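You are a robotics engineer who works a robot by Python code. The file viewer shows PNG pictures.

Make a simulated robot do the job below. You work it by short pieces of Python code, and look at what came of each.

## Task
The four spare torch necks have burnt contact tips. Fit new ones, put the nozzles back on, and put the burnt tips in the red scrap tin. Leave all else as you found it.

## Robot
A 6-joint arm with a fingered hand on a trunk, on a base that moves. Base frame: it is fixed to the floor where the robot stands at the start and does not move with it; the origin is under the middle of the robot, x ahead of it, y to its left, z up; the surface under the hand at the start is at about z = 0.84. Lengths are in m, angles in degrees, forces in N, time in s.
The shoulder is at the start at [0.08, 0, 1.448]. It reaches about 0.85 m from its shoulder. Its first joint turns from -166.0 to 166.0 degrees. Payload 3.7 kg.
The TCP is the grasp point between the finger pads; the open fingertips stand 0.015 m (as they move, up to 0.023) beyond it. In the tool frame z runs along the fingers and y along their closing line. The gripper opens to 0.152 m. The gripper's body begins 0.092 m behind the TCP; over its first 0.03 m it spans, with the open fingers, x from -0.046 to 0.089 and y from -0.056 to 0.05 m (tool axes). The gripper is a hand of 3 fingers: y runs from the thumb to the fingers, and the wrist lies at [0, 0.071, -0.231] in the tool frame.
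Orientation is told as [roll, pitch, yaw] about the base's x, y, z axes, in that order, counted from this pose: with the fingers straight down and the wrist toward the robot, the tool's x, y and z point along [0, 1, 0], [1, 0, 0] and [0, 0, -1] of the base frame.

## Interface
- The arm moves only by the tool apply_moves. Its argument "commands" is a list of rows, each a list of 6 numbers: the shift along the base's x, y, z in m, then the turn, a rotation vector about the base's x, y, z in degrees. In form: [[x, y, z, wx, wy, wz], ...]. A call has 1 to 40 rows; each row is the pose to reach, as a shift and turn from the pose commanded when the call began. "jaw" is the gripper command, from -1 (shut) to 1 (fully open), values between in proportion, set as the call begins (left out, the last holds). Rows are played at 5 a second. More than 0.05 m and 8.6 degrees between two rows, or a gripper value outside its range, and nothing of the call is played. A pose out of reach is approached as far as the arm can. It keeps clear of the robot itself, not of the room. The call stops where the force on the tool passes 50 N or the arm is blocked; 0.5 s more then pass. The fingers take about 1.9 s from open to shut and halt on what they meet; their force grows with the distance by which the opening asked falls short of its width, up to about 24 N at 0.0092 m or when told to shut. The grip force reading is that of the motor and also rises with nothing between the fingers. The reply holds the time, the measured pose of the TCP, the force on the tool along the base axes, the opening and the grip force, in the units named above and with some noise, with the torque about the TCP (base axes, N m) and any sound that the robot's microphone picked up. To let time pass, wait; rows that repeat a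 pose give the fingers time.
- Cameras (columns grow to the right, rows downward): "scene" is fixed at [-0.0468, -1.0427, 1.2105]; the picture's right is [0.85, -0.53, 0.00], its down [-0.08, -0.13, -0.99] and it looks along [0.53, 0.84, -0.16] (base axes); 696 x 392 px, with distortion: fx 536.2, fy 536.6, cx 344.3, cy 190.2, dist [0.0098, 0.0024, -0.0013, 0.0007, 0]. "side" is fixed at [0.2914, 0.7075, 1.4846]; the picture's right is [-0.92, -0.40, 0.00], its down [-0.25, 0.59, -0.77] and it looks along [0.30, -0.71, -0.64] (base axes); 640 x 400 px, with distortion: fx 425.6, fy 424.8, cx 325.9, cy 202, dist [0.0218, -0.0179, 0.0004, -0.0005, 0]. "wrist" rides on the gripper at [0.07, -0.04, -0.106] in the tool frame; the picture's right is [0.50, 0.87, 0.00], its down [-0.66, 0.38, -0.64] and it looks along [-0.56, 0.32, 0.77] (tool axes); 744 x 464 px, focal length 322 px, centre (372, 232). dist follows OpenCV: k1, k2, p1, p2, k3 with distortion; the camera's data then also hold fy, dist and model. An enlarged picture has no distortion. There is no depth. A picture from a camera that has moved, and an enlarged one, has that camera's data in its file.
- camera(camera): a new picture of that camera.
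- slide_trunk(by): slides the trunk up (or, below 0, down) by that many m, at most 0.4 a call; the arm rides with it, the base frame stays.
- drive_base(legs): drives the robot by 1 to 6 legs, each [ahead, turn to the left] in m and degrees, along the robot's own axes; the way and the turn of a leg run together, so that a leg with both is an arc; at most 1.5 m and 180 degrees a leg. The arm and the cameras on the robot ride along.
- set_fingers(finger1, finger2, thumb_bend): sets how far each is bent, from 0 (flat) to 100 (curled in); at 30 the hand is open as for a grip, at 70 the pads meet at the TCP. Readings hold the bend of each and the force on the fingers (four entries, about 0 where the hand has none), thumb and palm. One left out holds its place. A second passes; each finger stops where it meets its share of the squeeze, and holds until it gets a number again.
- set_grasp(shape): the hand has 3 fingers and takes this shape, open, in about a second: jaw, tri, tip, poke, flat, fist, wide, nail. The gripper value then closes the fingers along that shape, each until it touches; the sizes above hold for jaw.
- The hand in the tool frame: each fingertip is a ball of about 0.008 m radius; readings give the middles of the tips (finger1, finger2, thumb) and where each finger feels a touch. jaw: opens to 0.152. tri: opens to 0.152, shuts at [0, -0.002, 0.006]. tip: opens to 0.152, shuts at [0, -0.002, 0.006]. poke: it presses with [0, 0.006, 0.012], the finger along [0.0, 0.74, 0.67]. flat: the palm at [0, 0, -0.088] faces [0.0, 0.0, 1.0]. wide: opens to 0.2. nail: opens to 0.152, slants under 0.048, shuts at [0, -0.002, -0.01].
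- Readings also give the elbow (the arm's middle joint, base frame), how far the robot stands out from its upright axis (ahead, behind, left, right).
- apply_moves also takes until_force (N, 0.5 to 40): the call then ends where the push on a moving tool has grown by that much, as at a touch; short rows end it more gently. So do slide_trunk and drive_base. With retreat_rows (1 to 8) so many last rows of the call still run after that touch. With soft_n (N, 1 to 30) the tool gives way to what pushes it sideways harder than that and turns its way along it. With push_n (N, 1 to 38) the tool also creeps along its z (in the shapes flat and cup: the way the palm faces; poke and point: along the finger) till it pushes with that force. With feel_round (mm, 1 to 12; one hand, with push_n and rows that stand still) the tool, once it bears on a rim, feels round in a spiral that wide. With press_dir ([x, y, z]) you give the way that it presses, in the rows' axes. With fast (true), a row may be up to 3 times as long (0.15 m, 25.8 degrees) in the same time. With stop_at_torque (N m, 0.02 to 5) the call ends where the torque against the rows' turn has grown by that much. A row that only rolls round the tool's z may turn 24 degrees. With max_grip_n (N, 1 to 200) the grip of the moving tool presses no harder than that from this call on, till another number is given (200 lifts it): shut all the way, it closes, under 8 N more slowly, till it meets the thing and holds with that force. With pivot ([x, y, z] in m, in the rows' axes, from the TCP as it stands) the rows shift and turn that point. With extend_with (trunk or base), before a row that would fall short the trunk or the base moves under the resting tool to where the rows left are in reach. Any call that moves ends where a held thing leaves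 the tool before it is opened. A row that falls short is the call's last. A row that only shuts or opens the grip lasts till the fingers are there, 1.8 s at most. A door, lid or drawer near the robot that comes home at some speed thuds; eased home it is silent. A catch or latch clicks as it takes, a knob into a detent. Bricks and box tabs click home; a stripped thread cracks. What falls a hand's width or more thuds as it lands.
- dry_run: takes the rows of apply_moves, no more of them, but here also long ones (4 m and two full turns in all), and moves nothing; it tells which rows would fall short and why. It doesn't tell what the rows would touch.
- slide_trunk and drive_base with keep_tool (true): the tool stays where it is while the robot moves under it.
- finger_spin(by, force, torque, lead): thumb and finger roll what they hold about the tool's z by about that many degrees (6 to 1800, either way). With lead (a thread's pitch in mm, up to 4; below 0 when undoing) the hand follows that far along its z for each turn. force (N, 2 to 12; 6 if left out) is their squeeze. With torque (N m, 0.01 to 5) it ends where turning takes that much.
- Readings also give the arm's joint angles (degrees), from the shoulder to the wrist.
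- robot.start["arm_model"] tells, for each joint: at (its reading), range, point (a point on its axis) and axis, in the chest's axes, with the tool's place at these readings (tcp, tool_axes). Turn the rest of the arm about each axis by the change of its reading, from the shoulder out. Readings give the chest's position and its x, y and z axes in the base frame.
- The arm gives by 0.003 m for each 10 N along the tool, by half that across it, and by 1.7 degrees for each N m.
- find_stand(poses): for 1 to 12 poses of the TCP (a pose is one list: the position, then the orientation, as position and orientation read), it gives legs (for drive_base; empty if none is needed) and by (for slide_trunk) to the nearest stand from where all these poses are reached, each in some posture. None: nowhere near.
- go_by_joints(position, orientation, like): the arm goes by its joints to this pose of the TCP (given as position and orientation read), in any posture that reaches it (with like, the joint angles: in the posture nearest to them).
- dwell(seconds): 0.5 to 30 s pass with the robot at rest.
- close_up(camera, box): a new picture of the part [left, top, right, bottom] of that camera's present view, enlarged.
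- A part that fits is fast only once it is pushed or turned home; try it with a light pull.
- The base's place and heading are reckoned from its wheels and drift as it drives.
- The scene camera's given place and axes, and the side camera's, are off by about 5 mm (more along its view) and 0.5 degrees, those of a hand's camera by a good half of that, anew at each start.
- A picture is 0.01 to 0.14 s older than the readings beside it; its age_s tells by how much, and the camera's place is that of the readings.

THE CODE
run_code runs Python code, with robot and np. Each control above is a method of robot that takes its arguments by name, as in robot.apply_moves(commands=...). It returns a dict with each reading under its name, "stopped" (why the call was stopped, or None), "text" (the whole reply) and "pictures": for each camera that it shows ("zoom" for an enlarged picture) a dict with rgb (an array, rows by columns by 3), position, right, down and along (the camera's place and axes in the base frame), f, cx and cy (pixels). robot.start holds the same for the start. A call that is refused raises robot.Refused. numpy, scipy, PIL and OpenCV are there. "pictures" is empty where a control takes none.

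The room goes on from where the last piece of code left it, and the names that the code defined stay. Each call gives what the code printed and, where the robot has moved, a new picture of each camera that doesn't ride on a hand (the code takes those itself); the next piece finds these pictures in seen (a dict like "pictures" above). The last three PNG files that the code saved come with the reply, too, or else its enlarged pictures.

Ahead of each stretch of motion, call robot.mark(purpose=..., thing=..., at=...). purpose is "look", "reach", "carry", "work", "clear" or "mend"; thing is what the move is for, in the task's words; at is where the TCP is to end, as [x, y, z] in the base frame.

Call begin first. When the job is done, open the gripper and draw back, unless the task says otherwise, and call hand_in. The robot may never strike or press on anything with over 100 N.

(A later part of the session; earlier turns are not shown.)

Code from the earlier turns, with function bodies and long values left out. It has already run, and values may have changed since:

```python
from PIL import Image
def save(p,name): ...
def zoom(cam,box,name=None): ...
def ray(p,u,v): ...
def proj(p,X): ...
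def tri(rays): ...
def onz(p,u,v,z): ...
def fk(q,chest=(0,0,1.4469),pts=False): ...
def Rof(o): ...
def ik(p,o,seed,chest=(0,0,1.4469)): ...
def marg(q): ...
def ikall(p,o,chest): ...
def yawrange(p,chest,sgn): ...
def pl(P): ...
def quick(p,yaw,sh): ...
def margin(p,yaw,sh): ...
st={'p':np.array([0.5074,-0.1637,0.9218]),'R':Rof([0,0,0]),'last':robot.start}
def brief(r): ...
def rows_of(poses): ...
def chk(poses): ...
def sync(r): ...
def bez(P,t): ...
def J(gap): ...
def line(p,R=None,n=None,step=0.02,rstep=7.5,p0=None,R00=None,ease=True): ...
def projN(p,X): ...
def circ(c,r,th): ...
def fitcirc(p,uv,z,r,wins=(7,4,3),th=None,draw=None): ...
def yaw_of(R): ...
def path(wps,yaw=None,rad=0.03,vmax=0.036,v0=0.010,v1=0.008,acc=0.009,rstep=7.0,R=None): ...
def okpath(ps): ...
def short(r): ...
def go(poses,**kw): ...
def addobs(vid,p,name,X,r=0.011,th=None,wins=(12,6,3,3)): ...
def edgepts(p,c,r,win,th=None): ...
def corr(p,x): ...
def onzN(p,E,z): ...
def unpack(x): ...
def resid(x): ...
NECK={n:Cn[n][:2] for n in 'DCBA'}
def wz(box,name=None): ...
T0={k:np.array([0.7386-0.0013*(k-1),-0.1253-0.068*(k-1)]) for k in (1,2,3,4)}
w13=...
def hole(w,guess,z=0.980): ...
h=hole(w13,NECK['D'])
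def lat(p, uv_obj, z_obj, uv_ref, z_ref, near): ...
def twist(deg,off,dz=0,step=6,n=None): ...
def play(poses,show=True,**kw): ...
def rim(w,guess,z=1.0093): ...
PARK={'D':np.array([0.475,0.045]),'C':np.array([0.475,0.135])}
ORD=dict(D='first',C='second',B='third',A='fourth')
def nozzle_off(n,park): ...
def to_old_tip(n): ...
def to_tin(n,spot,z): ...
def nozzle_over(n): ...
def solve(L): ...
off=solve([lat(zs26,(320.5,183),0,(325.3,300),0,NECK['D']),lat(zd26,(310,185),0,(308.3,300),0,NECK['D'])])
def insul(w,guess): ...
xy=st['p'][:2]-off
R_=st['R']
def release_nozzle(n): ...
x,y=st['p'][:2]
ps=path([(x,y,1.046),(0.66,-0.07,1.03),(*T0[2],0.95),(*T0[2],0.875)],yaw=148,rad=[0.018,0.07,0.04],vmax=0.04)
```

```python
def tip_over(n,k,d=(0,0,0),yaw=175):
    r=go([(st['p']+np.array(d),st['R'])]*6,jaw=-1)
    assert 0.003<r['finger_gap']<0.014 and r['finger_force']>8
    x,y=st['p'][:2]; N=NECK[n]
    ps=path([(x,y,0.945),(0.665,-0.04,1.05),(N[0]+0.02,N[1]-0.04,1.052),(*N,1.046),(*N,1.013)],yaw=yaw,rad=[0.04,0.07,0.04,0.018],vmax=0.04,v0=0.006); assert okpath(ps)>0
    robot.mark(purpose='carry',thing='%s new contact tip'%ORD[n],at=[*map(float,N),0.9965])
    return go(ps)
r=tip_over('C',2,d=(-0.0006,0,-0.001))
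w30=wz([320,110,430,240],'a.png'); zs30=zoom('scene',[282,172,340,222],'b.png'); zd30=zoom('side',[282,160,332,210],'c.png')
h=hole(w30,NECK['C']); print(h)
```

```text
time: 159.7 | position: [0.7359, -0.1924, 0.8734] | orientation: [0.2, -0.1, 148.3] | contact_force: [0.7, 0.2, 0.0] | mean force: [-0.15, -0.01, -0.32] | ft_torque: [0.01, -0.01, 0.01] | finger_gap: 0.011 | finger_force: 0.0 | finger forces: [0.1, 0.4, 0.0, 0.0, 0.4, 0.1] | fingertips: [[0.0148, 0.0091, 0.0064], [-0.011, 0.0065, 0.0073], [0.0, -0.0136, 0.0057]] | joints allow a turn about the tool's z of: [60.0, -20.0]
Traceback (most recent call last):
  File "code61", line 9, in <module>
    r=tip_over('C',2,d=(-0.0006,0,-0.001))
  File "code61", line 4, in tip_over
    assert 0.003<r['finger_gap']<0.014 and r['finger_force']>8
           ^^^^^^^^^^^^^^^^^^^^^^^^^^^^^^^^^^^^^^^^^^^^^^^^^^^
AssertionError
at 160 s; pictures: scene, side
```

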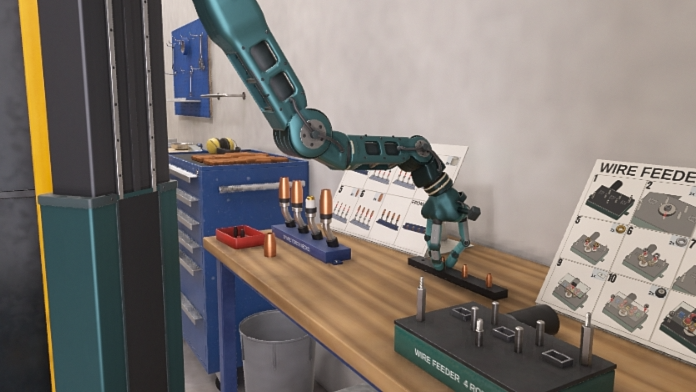

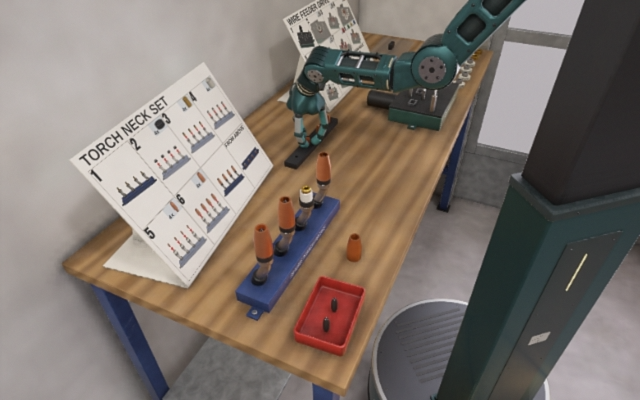

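```python
r=robot.dwell(seconds=0.5); short(r); w=wz([320,130,430,240],'a.png')
```

```text
time: 160.2 | position: [0.7373, -0.1929, 0.8731] | orientation: [0.2, -0.1, 148.3] | contact_force: [1.4, 0.1, -0.5] | mean force: [0.62, 0.16, 0.36] | ft_torque: [0.01, -0.03, -0.02] | finger_gap: 0.0066 | finger_force: 16.4 | finger forces: [11.3, 10.8, 0.1, 0.1, 11.8, 0.1] | fingertips: [[0.0121, 0.0071, 0.0065], [-0.007, 0.0047, 0.0068], [0.0006, -0.0106, 0.0059]]
at 160 s; pictures: scene, side, a.png
```

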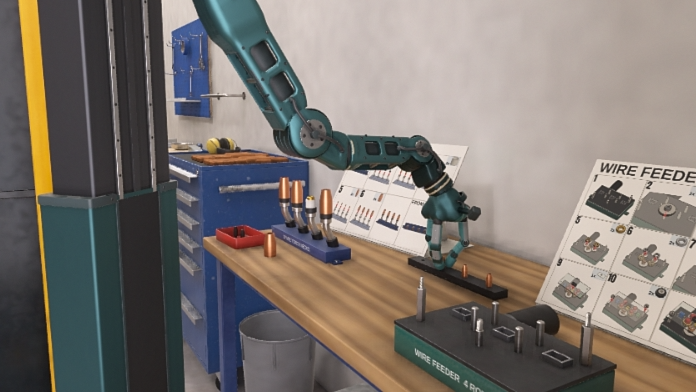

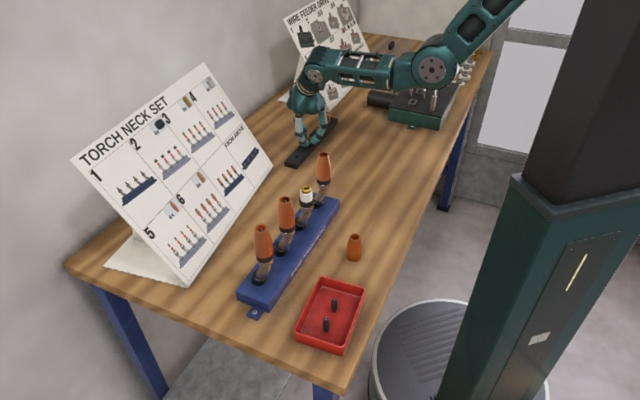

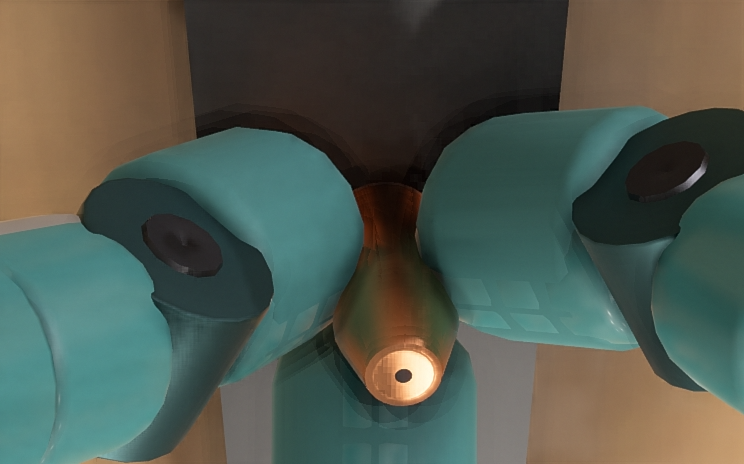

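```python
def grip(lo,hi,d=(0,0,0)):
    r=go([(st['p']+np.array(d),st['R'])]*6,jaw=-1)
    if r['finger_force']<8: r=robot.dwell(seconds=0.5); short(r)
    assert lo<r['finger_gap']<hi and r['finger_force']>8
    return r
def tip_over(n,yaw=175):
    x,y=st['p'][:2]; N=NECK[n]
    ps=path([(x,y,0.945),(0.665,-0.04,1.05),(N[0]+0.02,N[1]-0.04,1.054),(*N,1.048),(*N,1.013)],yaw=yaw,rad=[0.04,0.07,0.04,0.018],vmax=0.04,v0=0.006); assert okpath(ps)>0
    robot.mark(purpose='carry',thing='%s new contact tip'%ORD[n],at=[*map(float,N),0.9965])
    return go(ps)
r=tip_over('C')
w30=wz([320,110,430,240],'a.png'); zs30=zoom('scene',[282,172,340,222],'b.png'); zd30=zoom('side',[282,160,332,210],'c.png')
h=hole(w30,NECK['C']); print(h)
```

```text
rows 18 min margin 16.2 steps [0.039 3.342]
time: 164.4 | position: [0.5843, 0.1284, 1.0133] | orientation: [-0.1, 0.3, 175.1] | contact_force: [-0.1, 0.6, 0.1] | ft_torque: [0.0, 0.0, 0.02] | finger_gap: 0.0066 | finger_force: 17.0 | finger forces: [17.7, 15.2, 0.0, 0.0, 15.8, 0.0] | fingertips: [[0.0121, 0.0071, 0.0065], [-0.008, 0.0042, 0.0055], [0.0006, -0.0103, 0.0067]] | joints allow a turn about the tool's z of: [40.0, -30.0]
(array([0.5825, 0.127 , 0.98  ]), np.float64(0.005119791635569891), 0.035016283677877756)
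at 164 s; pictures: scene, side, a.png, b.png, c.png
```

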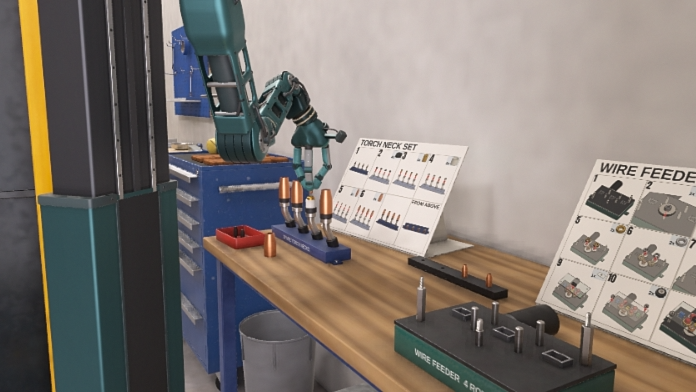

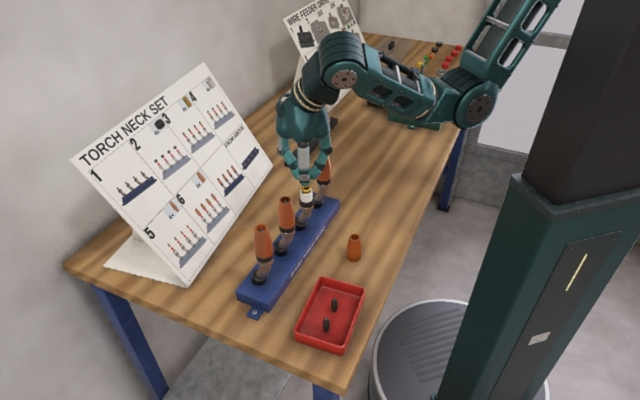

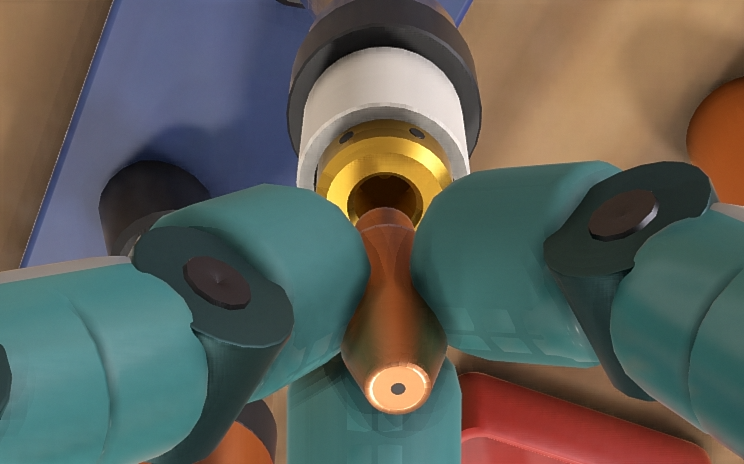

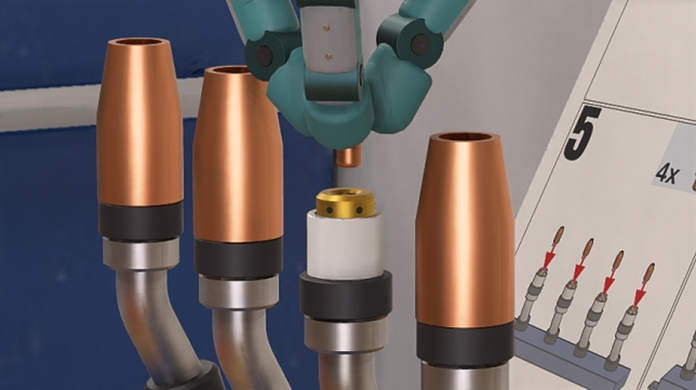

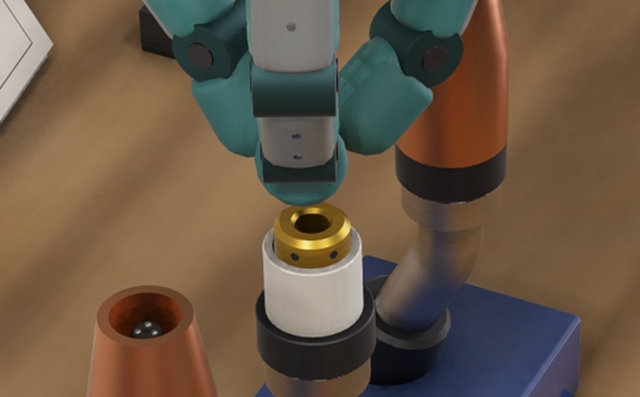

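```python
Image.fromarray(w30['rgb'][140:280,310:460]).resize((900,840),Image.BICUBIC).save('a.png')
Image.fromarray(zs30['rgb'][120:240,295:395]).resize((600,720),Image.BICUBIC).save('b.png')
def stubfit(w,z,uv_top):
    # near edge of the stub's end (radius 4 mm at 0.6 mm over its end) -> centre
    P=onz(w,*uv_top,z); d=P[:2]-w['position'][:2]; return P[:2]+0.004*d/np.linalg.norm(d)
print('stub',stubfit(w30,0.9887+0.0006,(385.5,207)),'hole',h[0], 'check on first:',stubfit(w13,0.9934+0.0006,(376.5,221.3)))
off=solve([lat(zs30,(348.5,160),0,(345.7,203),0,NECK['C']),lat(w30,(385.5,220),0,projN(w30,h[0]),0,NECK['C'])])
```

```text
stub [0.5828 0.1261] hole [0.5825 0.127  0.98  ] check on first: [0.5801 0.0492]
[np.float64(1.04), np.float64(-0.09)] -> [ 0.5181 -1.2176]
at 164 s; pictures: a.png, b.png
```

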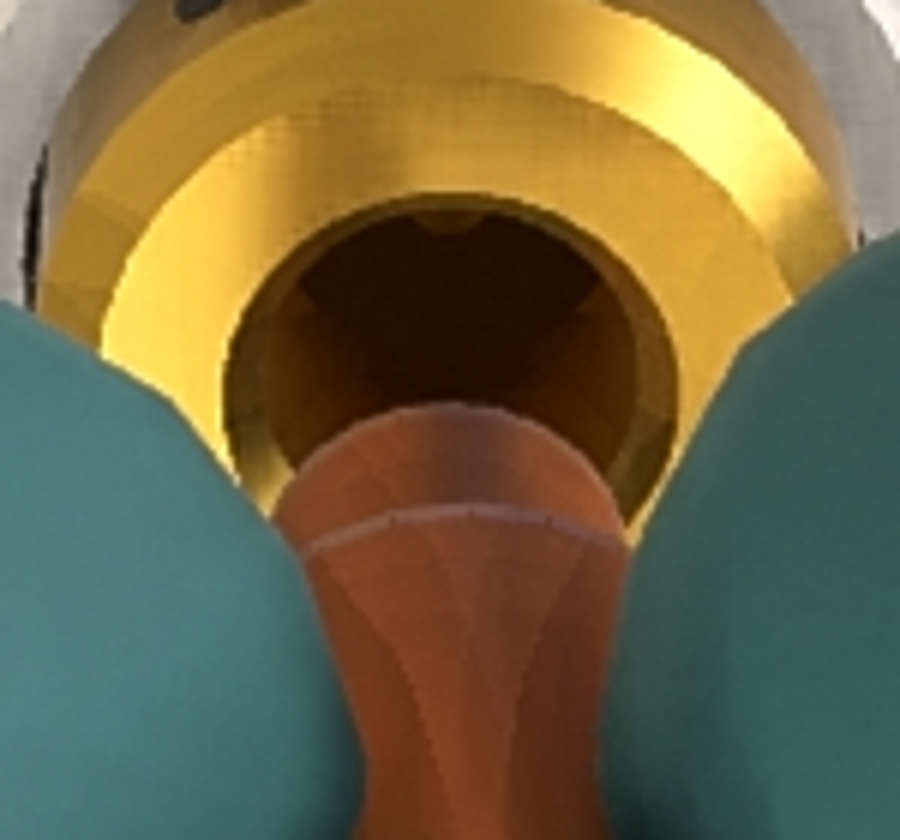

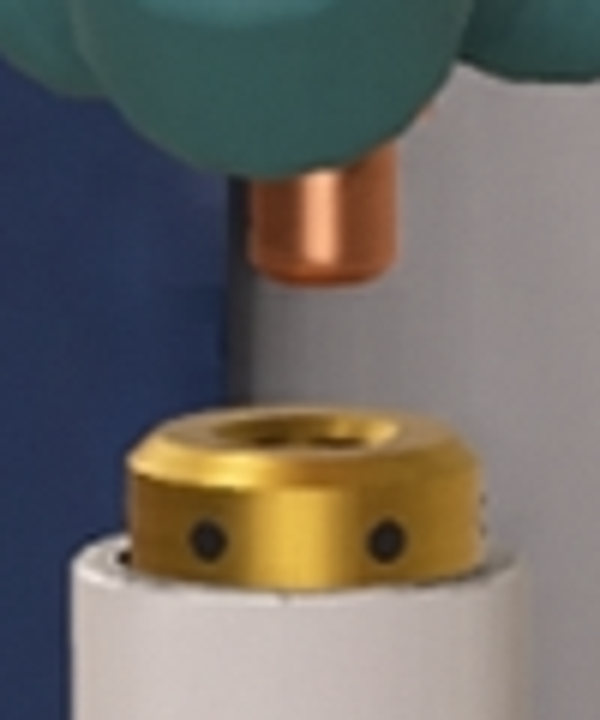

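```python
def seat_tip(n,off):
    xy=st['p'][:2]-np.array(off); R_=st['R']
    robot.mark(purpose='work',thing='%s new contact tip (into its holder)'%ORD[n],at=[*map(float,xy),0.9965])
    return go([(np.r_[xy,z],R_) for z in (1.010,1.007,1.004,1.001,0.998,0.995,0.992,0.990)],until_force=6)
r=seat_tip('C',(0.0002,-0.0013))
w31=wz([320,110,430,240],'a.png'); zs31=zoom('scene',[282,172,340,222],'b.png')
```

```text
time: 166.7 | position: [0.5836, 0.1293, 0.9943] | orientation: [-0.1, 0.3, 175.1] | contact_force: [0.0, 0.3, 0.6] | ft_torque: [0.04, -0.01, -0.03] | finger_gap: 0.0066 | finger_force: 24.0 | finger forces: [24.3, 20.3, 0.0, 0.0, 22.0, 0.1] | fingertips: [[0.0113, 0.0071, 0.0046], [-0.0066, 0.004, 0.0055], [0.0006, -0.0103, 0.0067]] | joints allow a turn about the tool's z of: [50.0, -30.0] | stopped in row 8: the force on the tool changed by as much as was asked; the commanded pose now lies on the row's line, as far along as the tool got
at 167 s; pictures: scene, side, a.png, b.png
```

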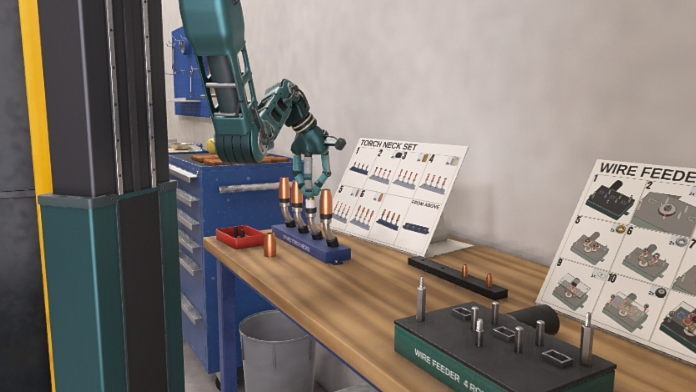

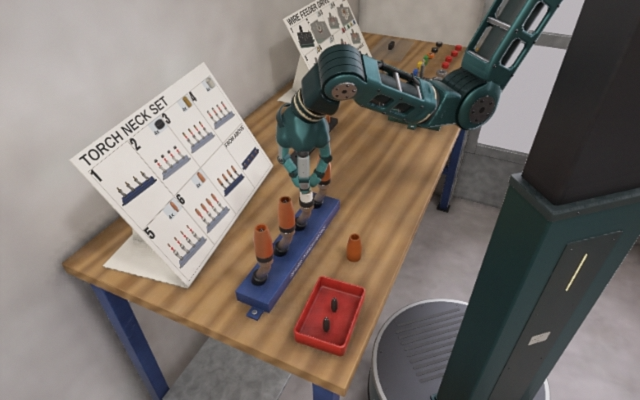

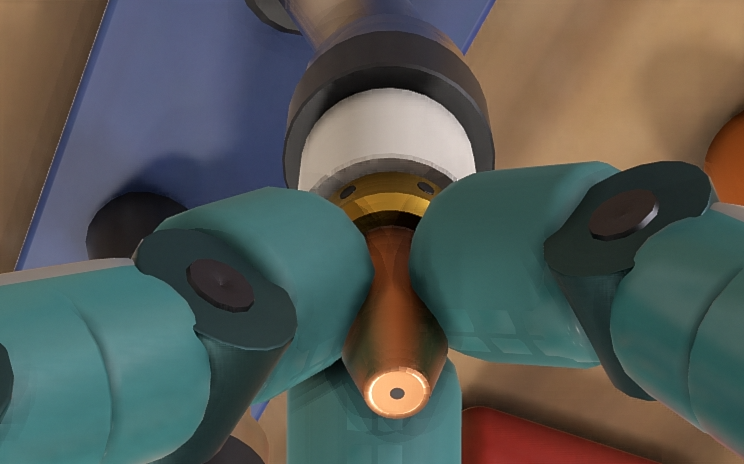

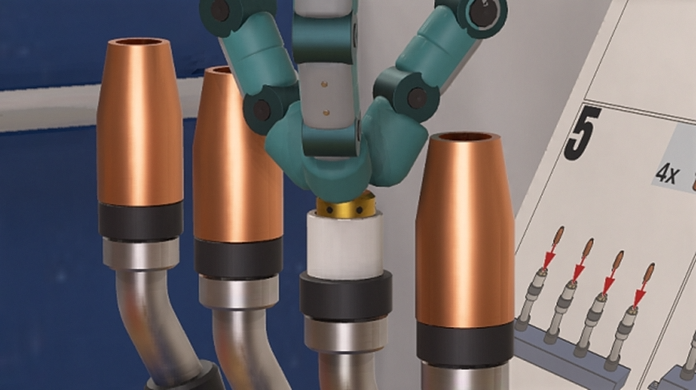

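```python
def to_parked(n):
    x,y=st['p'][:2]
    robot.mark(purpose='clear',thing='%s new contact tip'%ORD[n],at=[float(x),float(y),1.04])
    go([(st['p'],st['R'])]*2,jaw=J(0.05))
    ps=path([(x,y,1.046),(*PARK[n],1.036),(*PARK[n],0.864)],rad=[0.018,0.07],vmax=0.034); assert okpath(ps)>0
    robot.mark(purpose='reach',thing='nozzle of the %s torch neck'%ORD[n],at=[*map(float,PARK[n]),0.864])
    return go(ps)
r=to_parked('C')
wp=wz([290,120,460,300],'a.png'); print(rim(wp,PARK['C'],0.8974))
zs32=zoom('scene',[282,172,340,222],'b.png'); zd32=zoom('side',[282,160,332,210],'c.png')
```

```text
time: 168.4 | position: [0.5836, 0.1292, 0.9939] | orientation: [-0.1, 0.3, 175.1] | contact_force: [0.8, 0.5, 0.4] | mean force: [0.0, 0.18, 0.58] | ft_torque: [-0.01, -0.01, 0.03] | finger_gap: 0.0494 | finger_force: 0.0 | finger forces: [0.0, 0.0, 0.0, 0.0, 0.1, 0.0] | fingertips: [[0.0287, 0.0169, 0.0057], [-0.0272, 0.016, 0.0056], [-0.0004, -0.0332, 0.0063]] | joints allow a turn about the tool's z of: [50.0, -30.0]
rows 13 min margin 11.1 steps [0.034 0.   ]
time: 171.4 | position: [0.4745, 0.1357, 0.8644] | orientation: [0.1, 0.1, 175.2] | contact_force: [0.6, 0.1, -0.3] | ft_torque: [0.03, 0.0, -0.01] | finger_gap: 0.0492 | finger_force: 0.1 | finger forces: [0.0, 0.0, 0.1, 0.0, 0.1, 0.0] | fingertips: [[0.0287, 0.0169, 0.0057], [-0.0272, 0.016, 0.0056], [-0.0004, -0.0332, 0.0063]] | joints allow a turn about the tool's z of: [70.0, -50.0]
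(array([0.4746, 0.136 , 0.8974]), np.float64(0.010854040795486667), 0.02912293871011693)
at 171 s; pictures: scene, side, a.png, b.png, c.png
```

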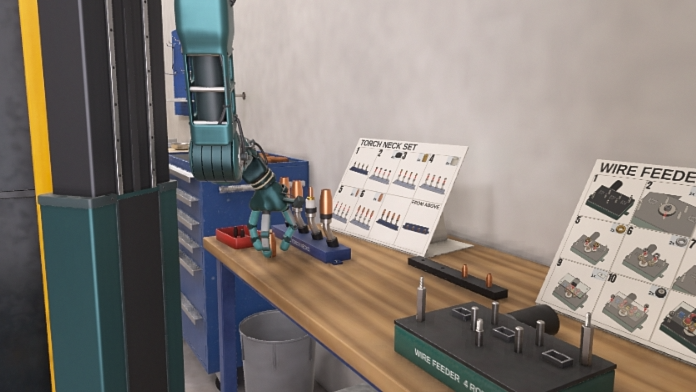

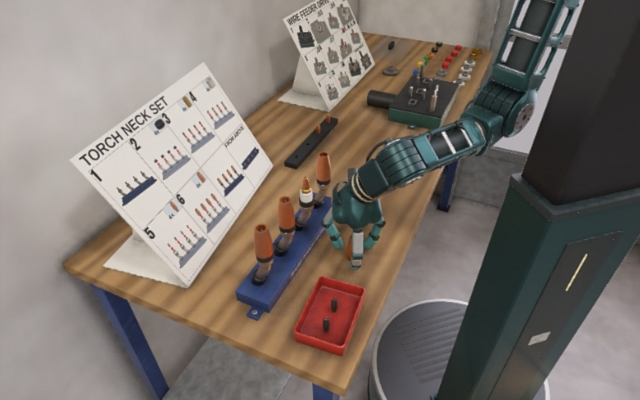

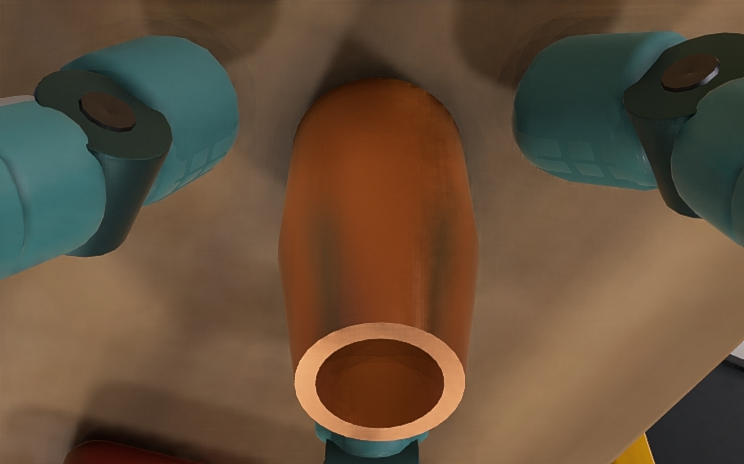

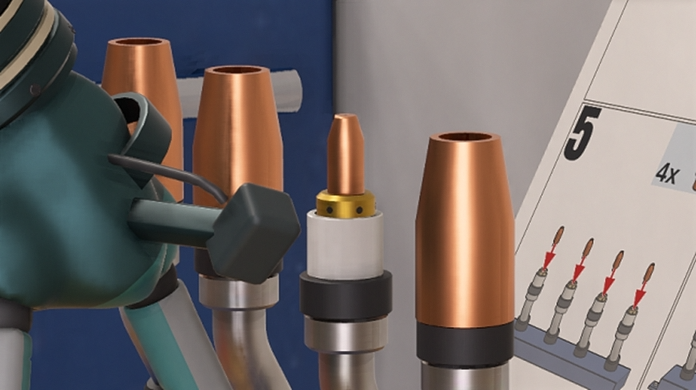

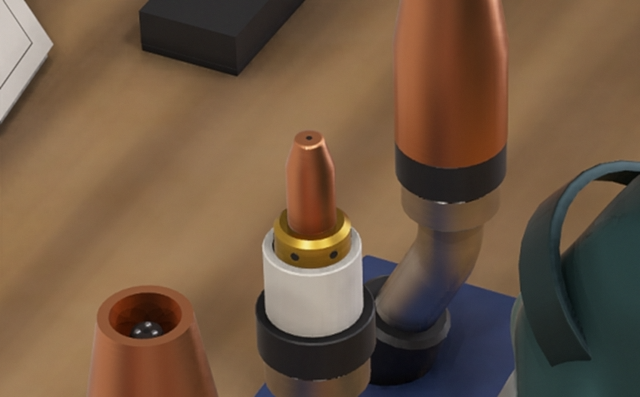

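```python
r=nozzle_over('C')
w33=wz([290,100,460,300],'a.png'); zs33=zoom('scene',[282,172,340,222],'b.png'); zd33=zoom('side',[282,160,332,210],'c.png')
print(rim(w33,NECK['C'],r['position'][2]+0.0330))
```

```text
time: 173.8 | position: [0.4745, 0.1358, 0.8646] | orientation: [0.1, 0.1, 175.2] | contact_force: [0.1, 0.3, 0.2] | mean force: [0.01, 0.03, 0.18] | ft_torque: [-0.01, -0.01, -0.03] | finger_gap: 0.0263 | finger_force: 23.7 | finger forces: [21.7, 21.5, 0.1, 0.0, 22.5, 0.0] | fingertips: [[0.0178, 0.0103, 0.006], [-0.0165, 0.0105, 0.0062], [-0.0011, -0.019, 0.0049]] | joints allow a turn about the tool's z of: [70.0, -50.0]
rows 14 min margin 7.9 steps [0.032 0.   ]
time: 177.1 | position: [0.5836, 0.1281, 1.0098] | orientation: [0.1, 0.1, 175.2] | contact_force: [0.6, -0.1, -0.9] | ft_torque: [-0.02, 0.02, -0.02] | finger_gap: 0.0264 | finger_force: 23.8 | finger forces: [22.1, 21.5, 0.1, 0.0, 22.3, 0.0] | fingertips: [[0.0176, 0.0106, 0.0043], [-0.0165, 0.0105, 0.0062], [-0.0011, -0.019, 0.0049]] | joints allow a turn about the tool's z of: [40.0, -30.0]
(array([0.5838, 0.1284, 1.0428]), np.float64(0.010785014522200539), 0.04523527808755843)
at 177 s; pictures: scene, side, a.png, b.png, c.png
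```

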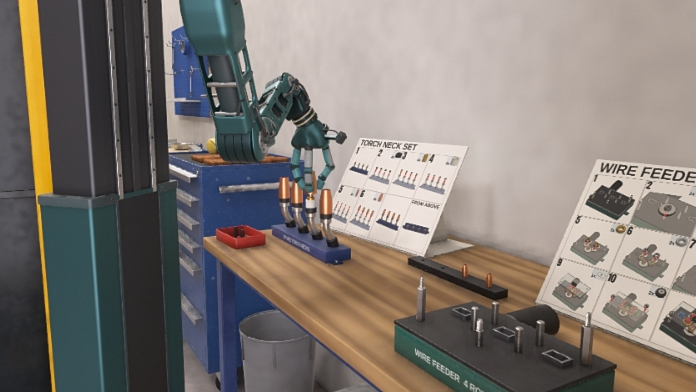

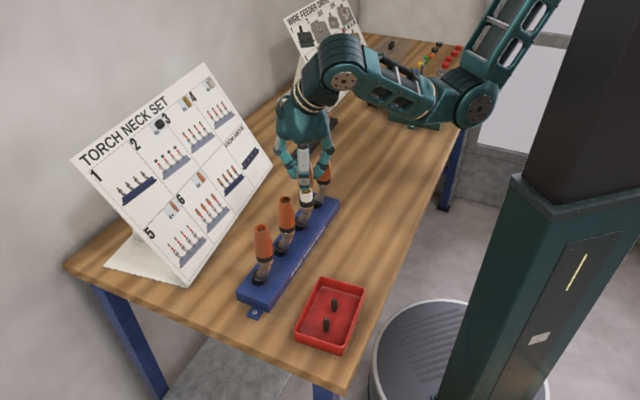

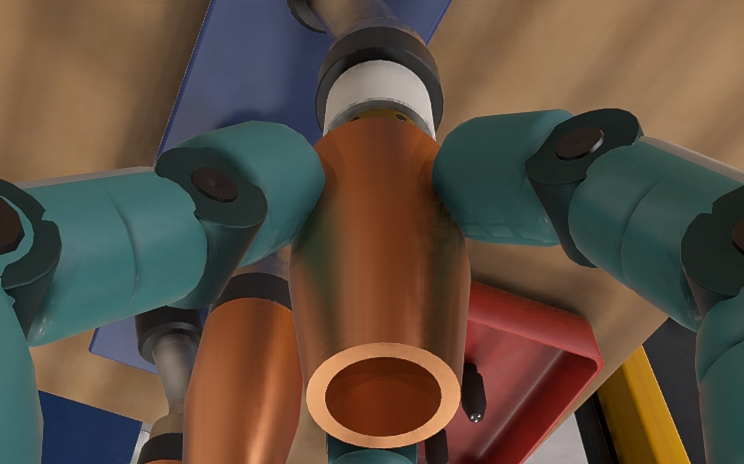

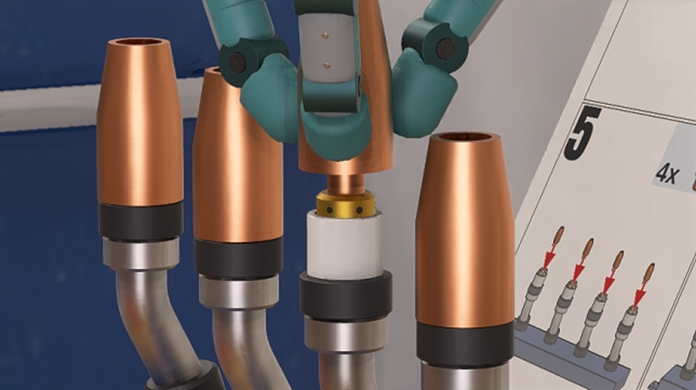

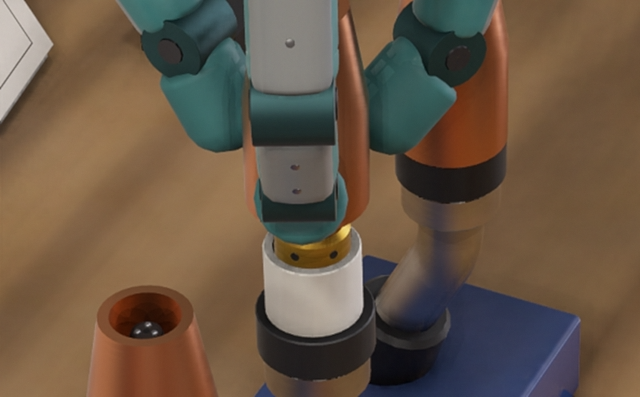

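```python
off=solve([lat(zs33,(345.3,165),0,(346,280),0,NECK['C']),lat(zd33,(307.5,190),0,(316,315),0,NECK['C'])])
def push_nozzle(n,off):
    xy=st['p'][:2]-np.array(off); R_=st['R']
    robot.mark(purpose='work',thing='nozzle of the %s torch neck (push on)'%ORD[n],at=[*map(float,xy),0.976])
    r=go([(np.r_[xy,z],R_) for z in (1.005,1.001,0.997,0.993,0.989,0.985)],until_force=7)
    if r['stopped']: return r
    return go([(np.r_[xy,z],R_) for z in (0.981,0.977,0.974,0.971,0.969,0.967)],until_force=26)
r=push_nozzle('C',off*np.array([1,0.6]))
w34=wz([290,120,460,300],'a.png'); zs34=zoom('scene',[282,172,340,222],'b.png')
```

```text
[np.float64(0.15), np.float64(-0.92)] -> [0.6141 0.8242]
time: 178.8 | position: [0.5842, 0.1267, 0.9849] | orientation: [0.1, 0.1, 175.3] | contact_force: [0.0, 0.1, -1.0] | ft_torque: [-0.01, -0.02, -0.01] | finger_gap: 0.0264 | finger_force: 23.7 | finger forces: [22.2, 21.5, 0.0, 0.0, 22.1, 0.1] | fingertips: [[0.0176, 0.0106, 0.0043], [-0.0165, 0.0105, 0.0062], [-0.0011, -0.019, 0.0049]] | joints allow a turn about the tool's z of: [50.0, -30.0]
time: 180.5 | position: [0.583, 0.1264, 0.9731] | orientation: [-0.3, 0.5, 175.1] | contact_force: [-1.1, -0.8, 11.5] | ft_torque: [-0.03, 0.03, -0.02] | finger_gap: 0.0268 | finger_force: 23.8 | finger forces: [25.5, 23.9, 0.1, 0.0, 23.9, 0.1] | fingertips: [[0.0176, 0.0106, 0.0043], [-0.0173, 0.0103, 0.0055], [-0.0011, -0.019, 0.0049]] | joints allow a turn about the tool's z of: [60.0, -30.0] | heard: snap
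at 180 s; pictures: scene, side, a.png, b.png
```

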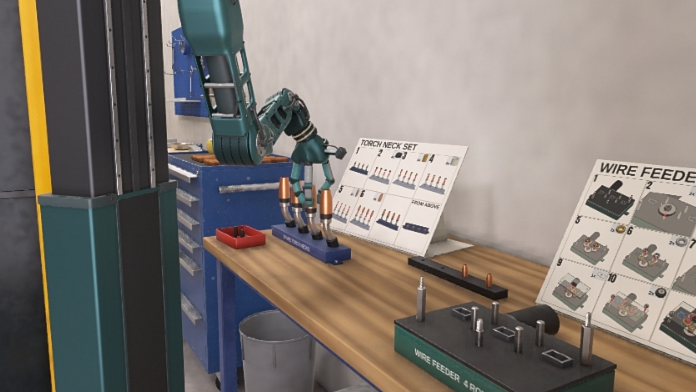

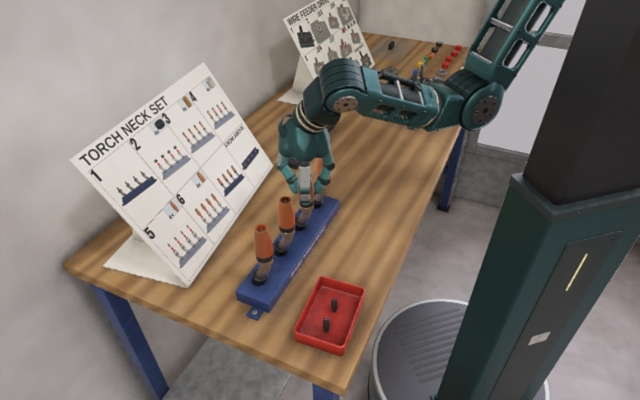

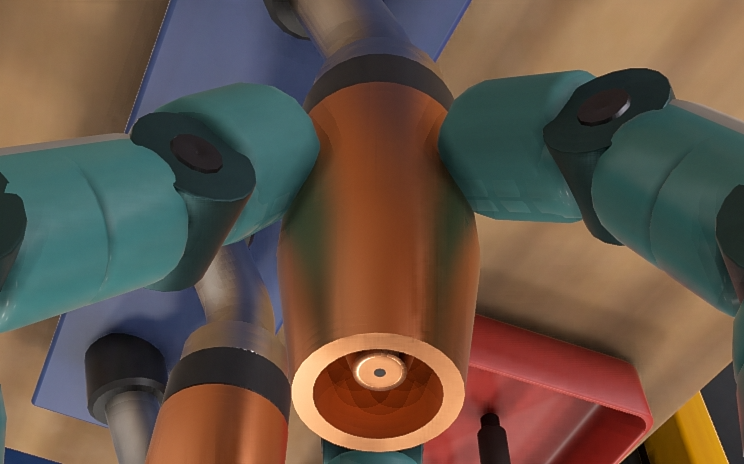

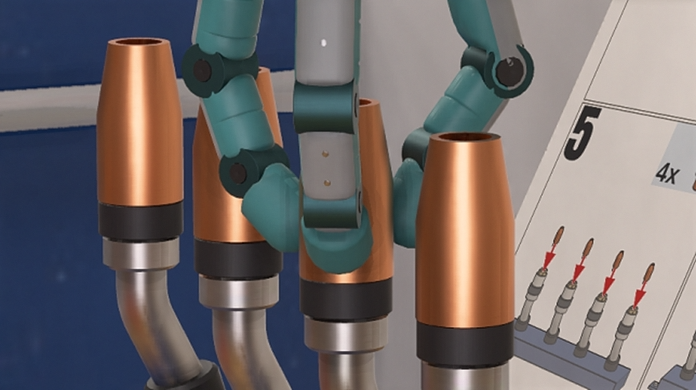

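```python
def to_nozzle(n,yaw):
    x,y=st['p'][:2]
    ps=path([(x,y,1.046),(*NECK[n],1.046),(*NECK[n],0.977)],yaw=yaw,rad=[0.02,0.02],vmax=0.024); assert okpath(ps)>0
    robot.mark(purpose='reach',thing='nozzle of the %s torch neck'%ORD[n],at=[*map(float,NECK[n]),0.977])
    return go(ps)
release_nozzle('C')
r=to_nozzle('B',180)
w35=wz([290,120,460,300],'a.png'); print(rim(w35,NECK['B']))
zoom('scene',[270,170,386,250],'b.png')
```

```text
time: 181.4 | position: [0.5826, 0.1253, 0.9742] | orientation: [0.1, 0.1, 175.1] | contact_force: [0.2, -0.6, 0.9] | ft_torque: [-0.01, 0.03, -0.01] | finger_gap: 0.0374 | finger_force: 0.0 | finger forces: [0.1, 0.0, 0.0, 0.0, 0.1, 0.0] | fingertips: [[0.0217, 0.0132, 0.0056], [-0.0216, 0.013, 0.0057], [-0.0002, -0.0262, 0.0047]] | joints allow a turn about the tool's z of: [50.0, -30.0]
rows 11 min margin 17.7 steps [0.024 0.865]
time: 184.1 | position: [0.5856, 0.2078, 0.9765] | orientation: [0.1, 0.0, -179.8] | contact_force: [-0.1, -0.3, 0.1] | ft_torque: [-0.01, 0.01, 0.04] | finger_gap: 0.0487 | finger_force: 0.0 | finger forces: [0.2, 0.1, 0.0, 0.0, 0.0, 0.0] | fingertips: [[0.0287, 0.0161, 0.0056], [-0.0271, 0.0153, 0.0062], [0.0, -0.0323, 0.0053]] | joints allow a turn about the tool's z of: [100.0, -30.0]
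(array([0.5841, 0.2072, 1.0093]), np.float64(0.010784023230397434), 0.028544411446658133)
at 184 s; pictures: scene, side, a.png, b.png
```

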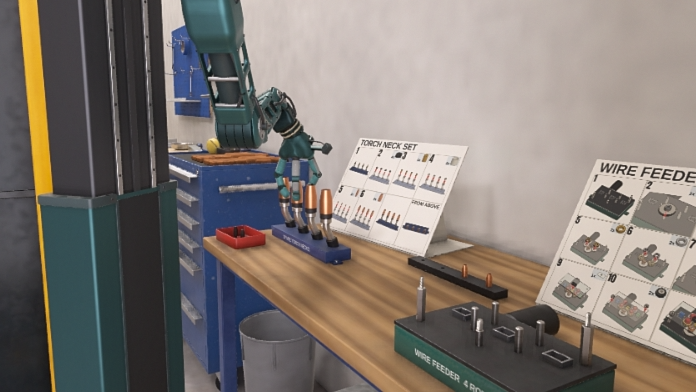

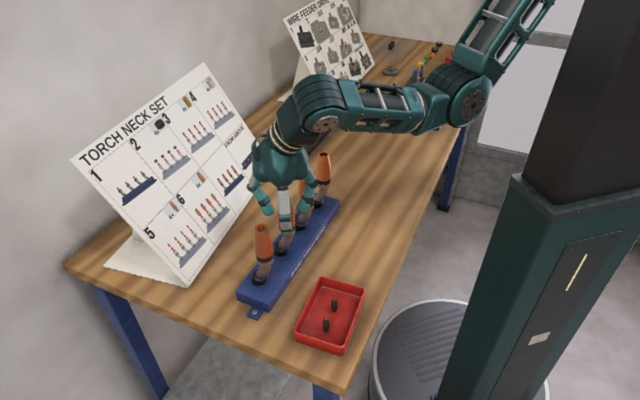

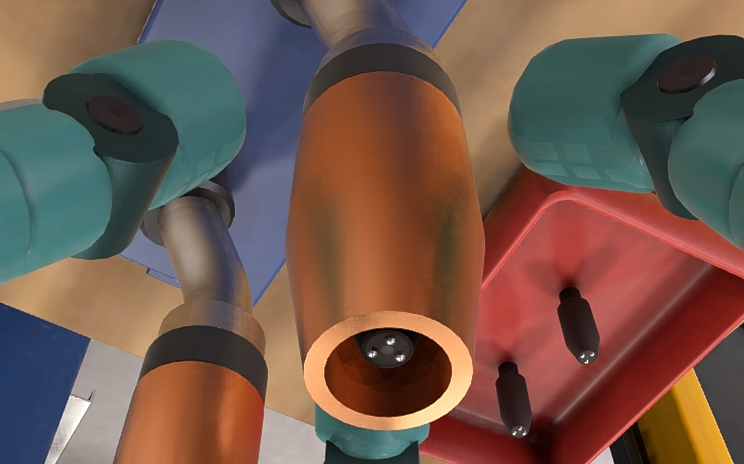

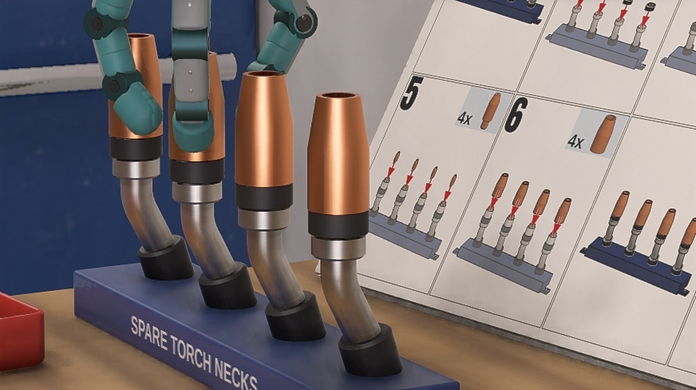

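```python
def nozzle_off(n,park,d=(0,0,0)):
    grip(0.02,0.033,d)
    x,y=st['p'][:2]
    robot.mark(purpose='work',thing='nozzle of the %s torch neck (pull off)'%ORD[n],at=[float(x),float(y),0.99])
    r=go(line([x,y,0.990],n=4,ease=False),until_force=22)
    assert not r['stopped']
    ps=path([(x,y,1.064),(0.49,y+0.5*(park[1]-y),1.056),(*park,0.97),(*park,0.870)],rad=[0.018,0.05,0.04],vmax=0.034); assert okpath(ps)>0
    robot.mark(purpose='carry',thing='nozzle of the %s torch neck (stand it on the bench)'%ORD[n],at=[*map(float,park),0.864])
    r=go(ps)
    r=go(line([*park,0.857],n=5,ease=False),until_force=2.5)
    assert r['stopped']
    return r
PARK['B']=np.array([0.475,0.165])
r=nozzle_off('B',PARK['B'],d=(-0.0008,0,0))
wp=wz([290,120,460,300],'a.png'); c=rim(wp,PARK['B'],0.8974); print(c); PARK['B']=(c[0][:2]+np.array(r['position'][:2]))/2
zoom('scene',[240,170,356,290],'b.png')
```

```text
time: 186.3 | position: [0.585, 0.2074, 0.9764] | orientation: [0.2, 0.0, -179.7] | contact_force: [0.2, 0.6, 0.6] | mean force: [-0.02, 0.36, 0.13] | ft_torque: [-0.01, 0.01, 0.02] | finger_gap: 0.0279 | finger_force: 16.9 | finger forces: [15.1, 13.0, 0.0, 0.0, 14.9, 0.1] | fingertips: [[0.0186, 0.0111, 0.006], [-0.0179, 0.0102, 0.0047], [0.0001, -0.0198, 0.0048]] | joints allow a turn about the tool's z of: [80.0, -30.0]
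time: 187.6 | position: [0.5846, 0.2072, 0.9904] | orientation: [0.0, 0.1, -179.9] | contact_force: [0.6, -1.1, -1.2] | ft_torque: [-0.01, 0.01, -0.03] | finger_gap: 0.0273 | finger_force: 16.7 | finger forces: [16.7, 15.1, 0.0, 0.0, 15.9, 0.0] | fingertips: [[0.0186, 0.0111, 0.006], [-0.0179, 0.0102, 0.0047], [0.0001, -0.0198, 0.0048]] | joints allow a turn about the tool's z of: [70.0, -30.0] | heard: pop
rows 14 min margin 11.8 steps [0.034 0.   ]
time: 190.9 | position: [0.4761, 0.1637, 0.8692] | orientation: [0.1, 0.0, -180.0] | contact_force: [0.4, 0.1, -1.3] | ft_torque: [-0.03, 0.0, 0.01] | finger_gap: 0.0278 | finger_force: 24.1 | finger forces: [21.2, 20.6, 0.0, 0.1, 21.5, 0.0] | fingertips: [[0.0182, 0.0111, 0.0047], [-0.0179, 0.0102, 0.0047], [0.0001, -0.0198, 0.0048]] | joints allow a turn about the tool's z of: [80.0, -40.0]
time: 192.3 | position: [0.4761, 0.1658, 0.8648] | orientation: [0.0, 0.1, -179.9] | contact_force: [0.1, 0.0, -0.6] | ft_torque: [-0.01, -0.01, 0.0] | finger_gap: 0.0278 | finger_force: 24.0 | finger forces: [20.8, 20.7, 0.0, 0.0, 21.4, 0.0] | fingertips: [[0.0182, 0.0111, 0.0047], [-0.0179, 0.0102, 0.0047], [0.0001, -0.0198, 0.0048]] | joints allow a turn about the tool's z of: [80.0, -40.0] | stopped in row 4: the force on the tool changed by as much as was asked; the commanded pose now lies on the row's line, as far along as the tool got
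(array([0.477 , 0.1643, 0.8974]), np.float64(0.010733265534536789), 0.01610103046446789)
at 192 s; pictures: scene, side, a.png, b.png
```

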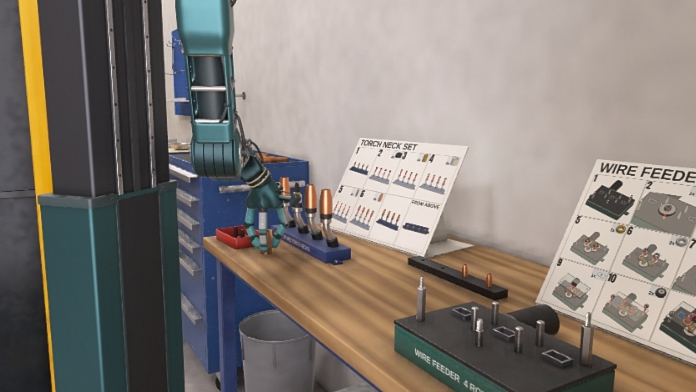

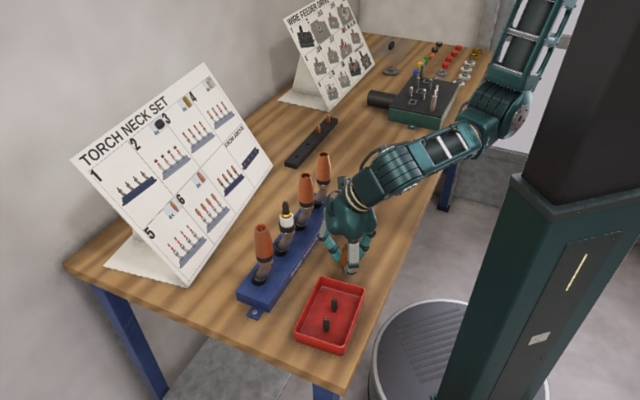

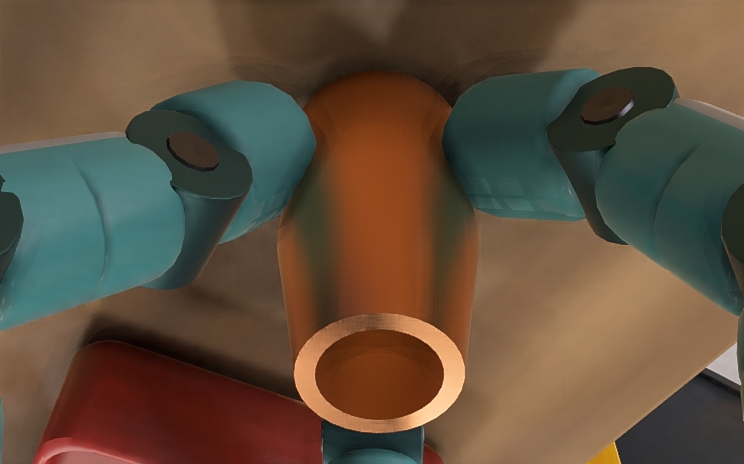

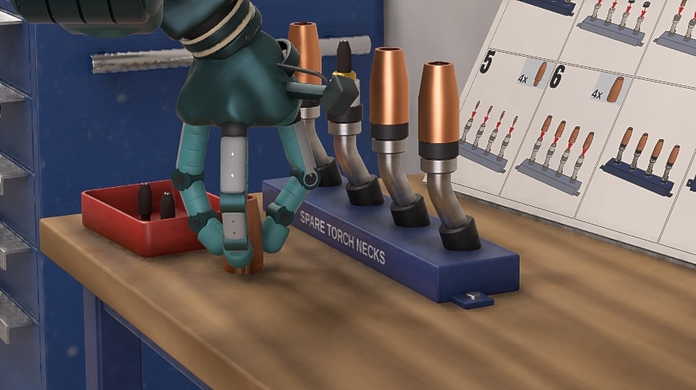

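```python
NECK['B']=np.array([0.5845,0.2073])
r=to_old_tip('B')
w36=wz([320,130,430,240],'a.png')
```

```text
time: 193.6 | position: [0.4759, 0.1655, 0.8647] | orientation: [0.0, 0.0, -179.9] | contact_force: [-0.5, 1.1, 0.8] | mean force: [0.16, 0.03, 0.63] | ft_torque: [0.02, -0.03, 0.02] | finger_gap: 0.0473 | finger_force: 0.0 | finger forces: [0.1, 0.1, 0.0, 0.0, 0.0, 0.0] | fingertips: [[0.0265, 0.0156, 0.0063], [-0.0265, 0.0163, 0.0051], [-0.0006, -0.03, 0.0066]] | joints allow a turn about the tool's z of: [80.0, -40.0]
rows 14 min margin 13.3 steps [0.033 0.   ]
time: 196.9 | position: [0.5856, 0.2082, 0.9962] | orientation: [0.1, 0.0, -179.9] | contact_force: [0.2, -0.1, -0.2] | ft_torque: [0.02, 0.04, -0.01] | finger_gap: 0.0476 | finger_force: 0.0 | finger forces: [0.1, 0.1, 0.0, 0.0, 0.0, 0.0] | fingertips: [[0.0265, 0.0156, 0.0063], [-0.0265, 0.0163, 0.0051], [-0.0006, -0.03, 0.0066]] | joints allow a turn about the tool's z of: [60.0, -30.0]
at 197 s; pictures: scene, side, a.png
```

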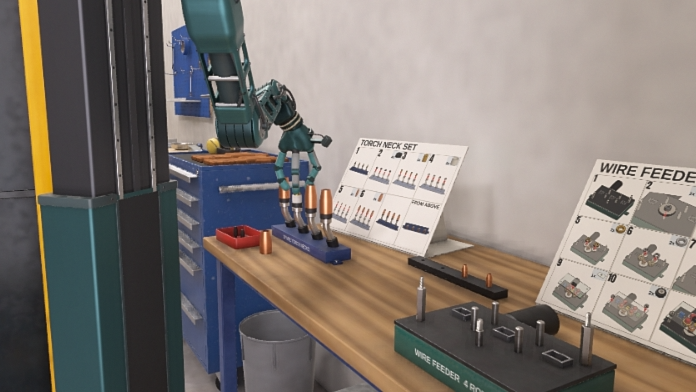

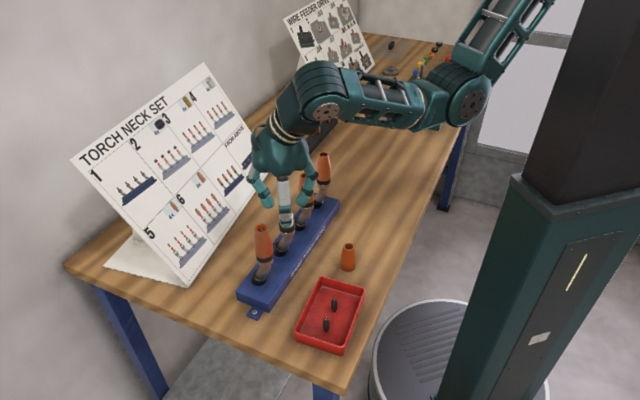

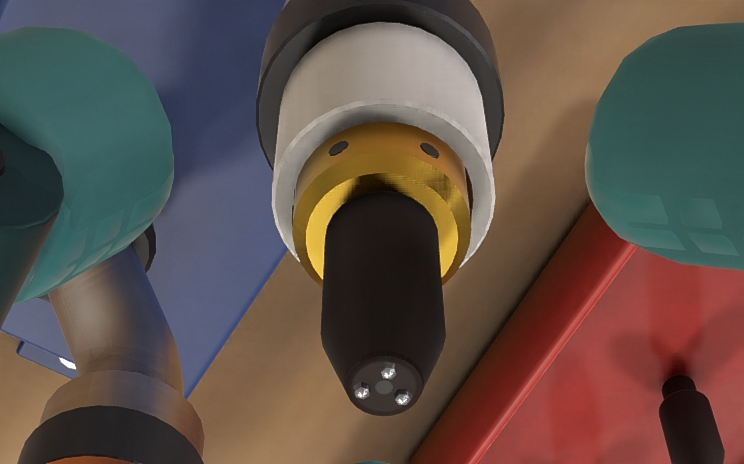

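```python
def old_tip_out(n):
    grip(0.003,0.014)
    robot.mark(purpose='work',thing='burnt contact tip of the %s neck (pull out)'%ORD[n],at=[*map(float,NECK[n]),1.007])
    r=go(line(st['p']+[0,0,0.010],n=2,ease=False),until_force=8); assert not r['stopped']
old_tip_out('B')
r=to_tin('B',(0.441,0.299),0.888)
w=robot.camera(camera='wrist')['pictures']['wrist']; save(w,'a.png'); zoom('side',[250,170,380,280],'b.png')
```

```text
time: 200.0 | position: [0.586, 0.208, 0.9959] | orientation: [0.0, 0.0, -179.9] | contact_force: [-0.7, -0.8, -0.2] | mean force: [0.08, -0.1, 0.04] | ft_torque: [0.01, 0.01, 0.0] | finger_gap: 0.0093 | finger_force: 17.0 | finger forces: [16.1, 15.1, 0.0, 0.1, 15.0, 0.1] | fingertips: [[0.01, 0.0062, 0.0058], [-0.0106, 0.0062, 0.0056], [0.0002, -0.011, 0.0051]] | joints allow a turn about the tool's z of: [60.0, -30.0]
time: 200.8 | position: [0.5859, 0.2073, 1.0065] | orientation: [0.0, 0.1, -179.9] | contact_force: [0.4, 0.8, -0.9] | ft_torque: [0.01, 0.0, -0.03] | finger_gap: 0.0093 | finger_force: 16.8 | finger forces: [15.8, 15.1, 0.0, 0.0, 15.2, 0.1] | fingertips: [[0.01, 0.0062, 0.0058], [-0.0106, 0.0062, 0.0056], [0.0002, -0.011, 0.0051]] | joints allow a turn about the tool's z of: [60.0, -30.0]
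rows 13 min margin 18.2 steps [0.036 0.   ]
time: 203.9 | position: [0.4415, 0.2986, 0.8857] | orientation: [0.1, 0.0, -179.9] | contact_force: [0.4, -0.1, -0.3] | ft_torque: [0.01, -0.01, -0.02] | finger_gap: 0.0099 | finger_force: 16.8 | finger forces: [16.3, 15.2, 0.0, 0.1, 15.2, 0.0] | fingertips: [[0.0093, 0.0059, 0.0053], [-0.0106, 0.0062, 0.0056], [0.0002, -0.011, 0.0051]] | joints allow a turn about the tool's z of: [30.0, -60.0]
time: 205.2 | position: [0.4414, 0.2986, 0.8861] | orientation: [0.0, 0.0, -179.9] | contact_force: [-0.1, -0.7, 0.3] | mean force: [-0.05, -0.05, 0.07] | ft_torque: [0.04, -0.02, -0.04] | finger_gap: 0.0231 | finger_force: 0.0 | finger forces: [0.0, 0.1, 0.0, 0.1, 0.1, 0.0] | fingertips: [[0.0167, 0.0096, 0.0064], [-0.0161, 0.0085, 0.0056], [0.0003, -0.0192, 0.0058]] | joints allow a turn about the tool's z of: [30.0, -60.0]
at 205 s; pictures: scene, side, a.png, b.png
```

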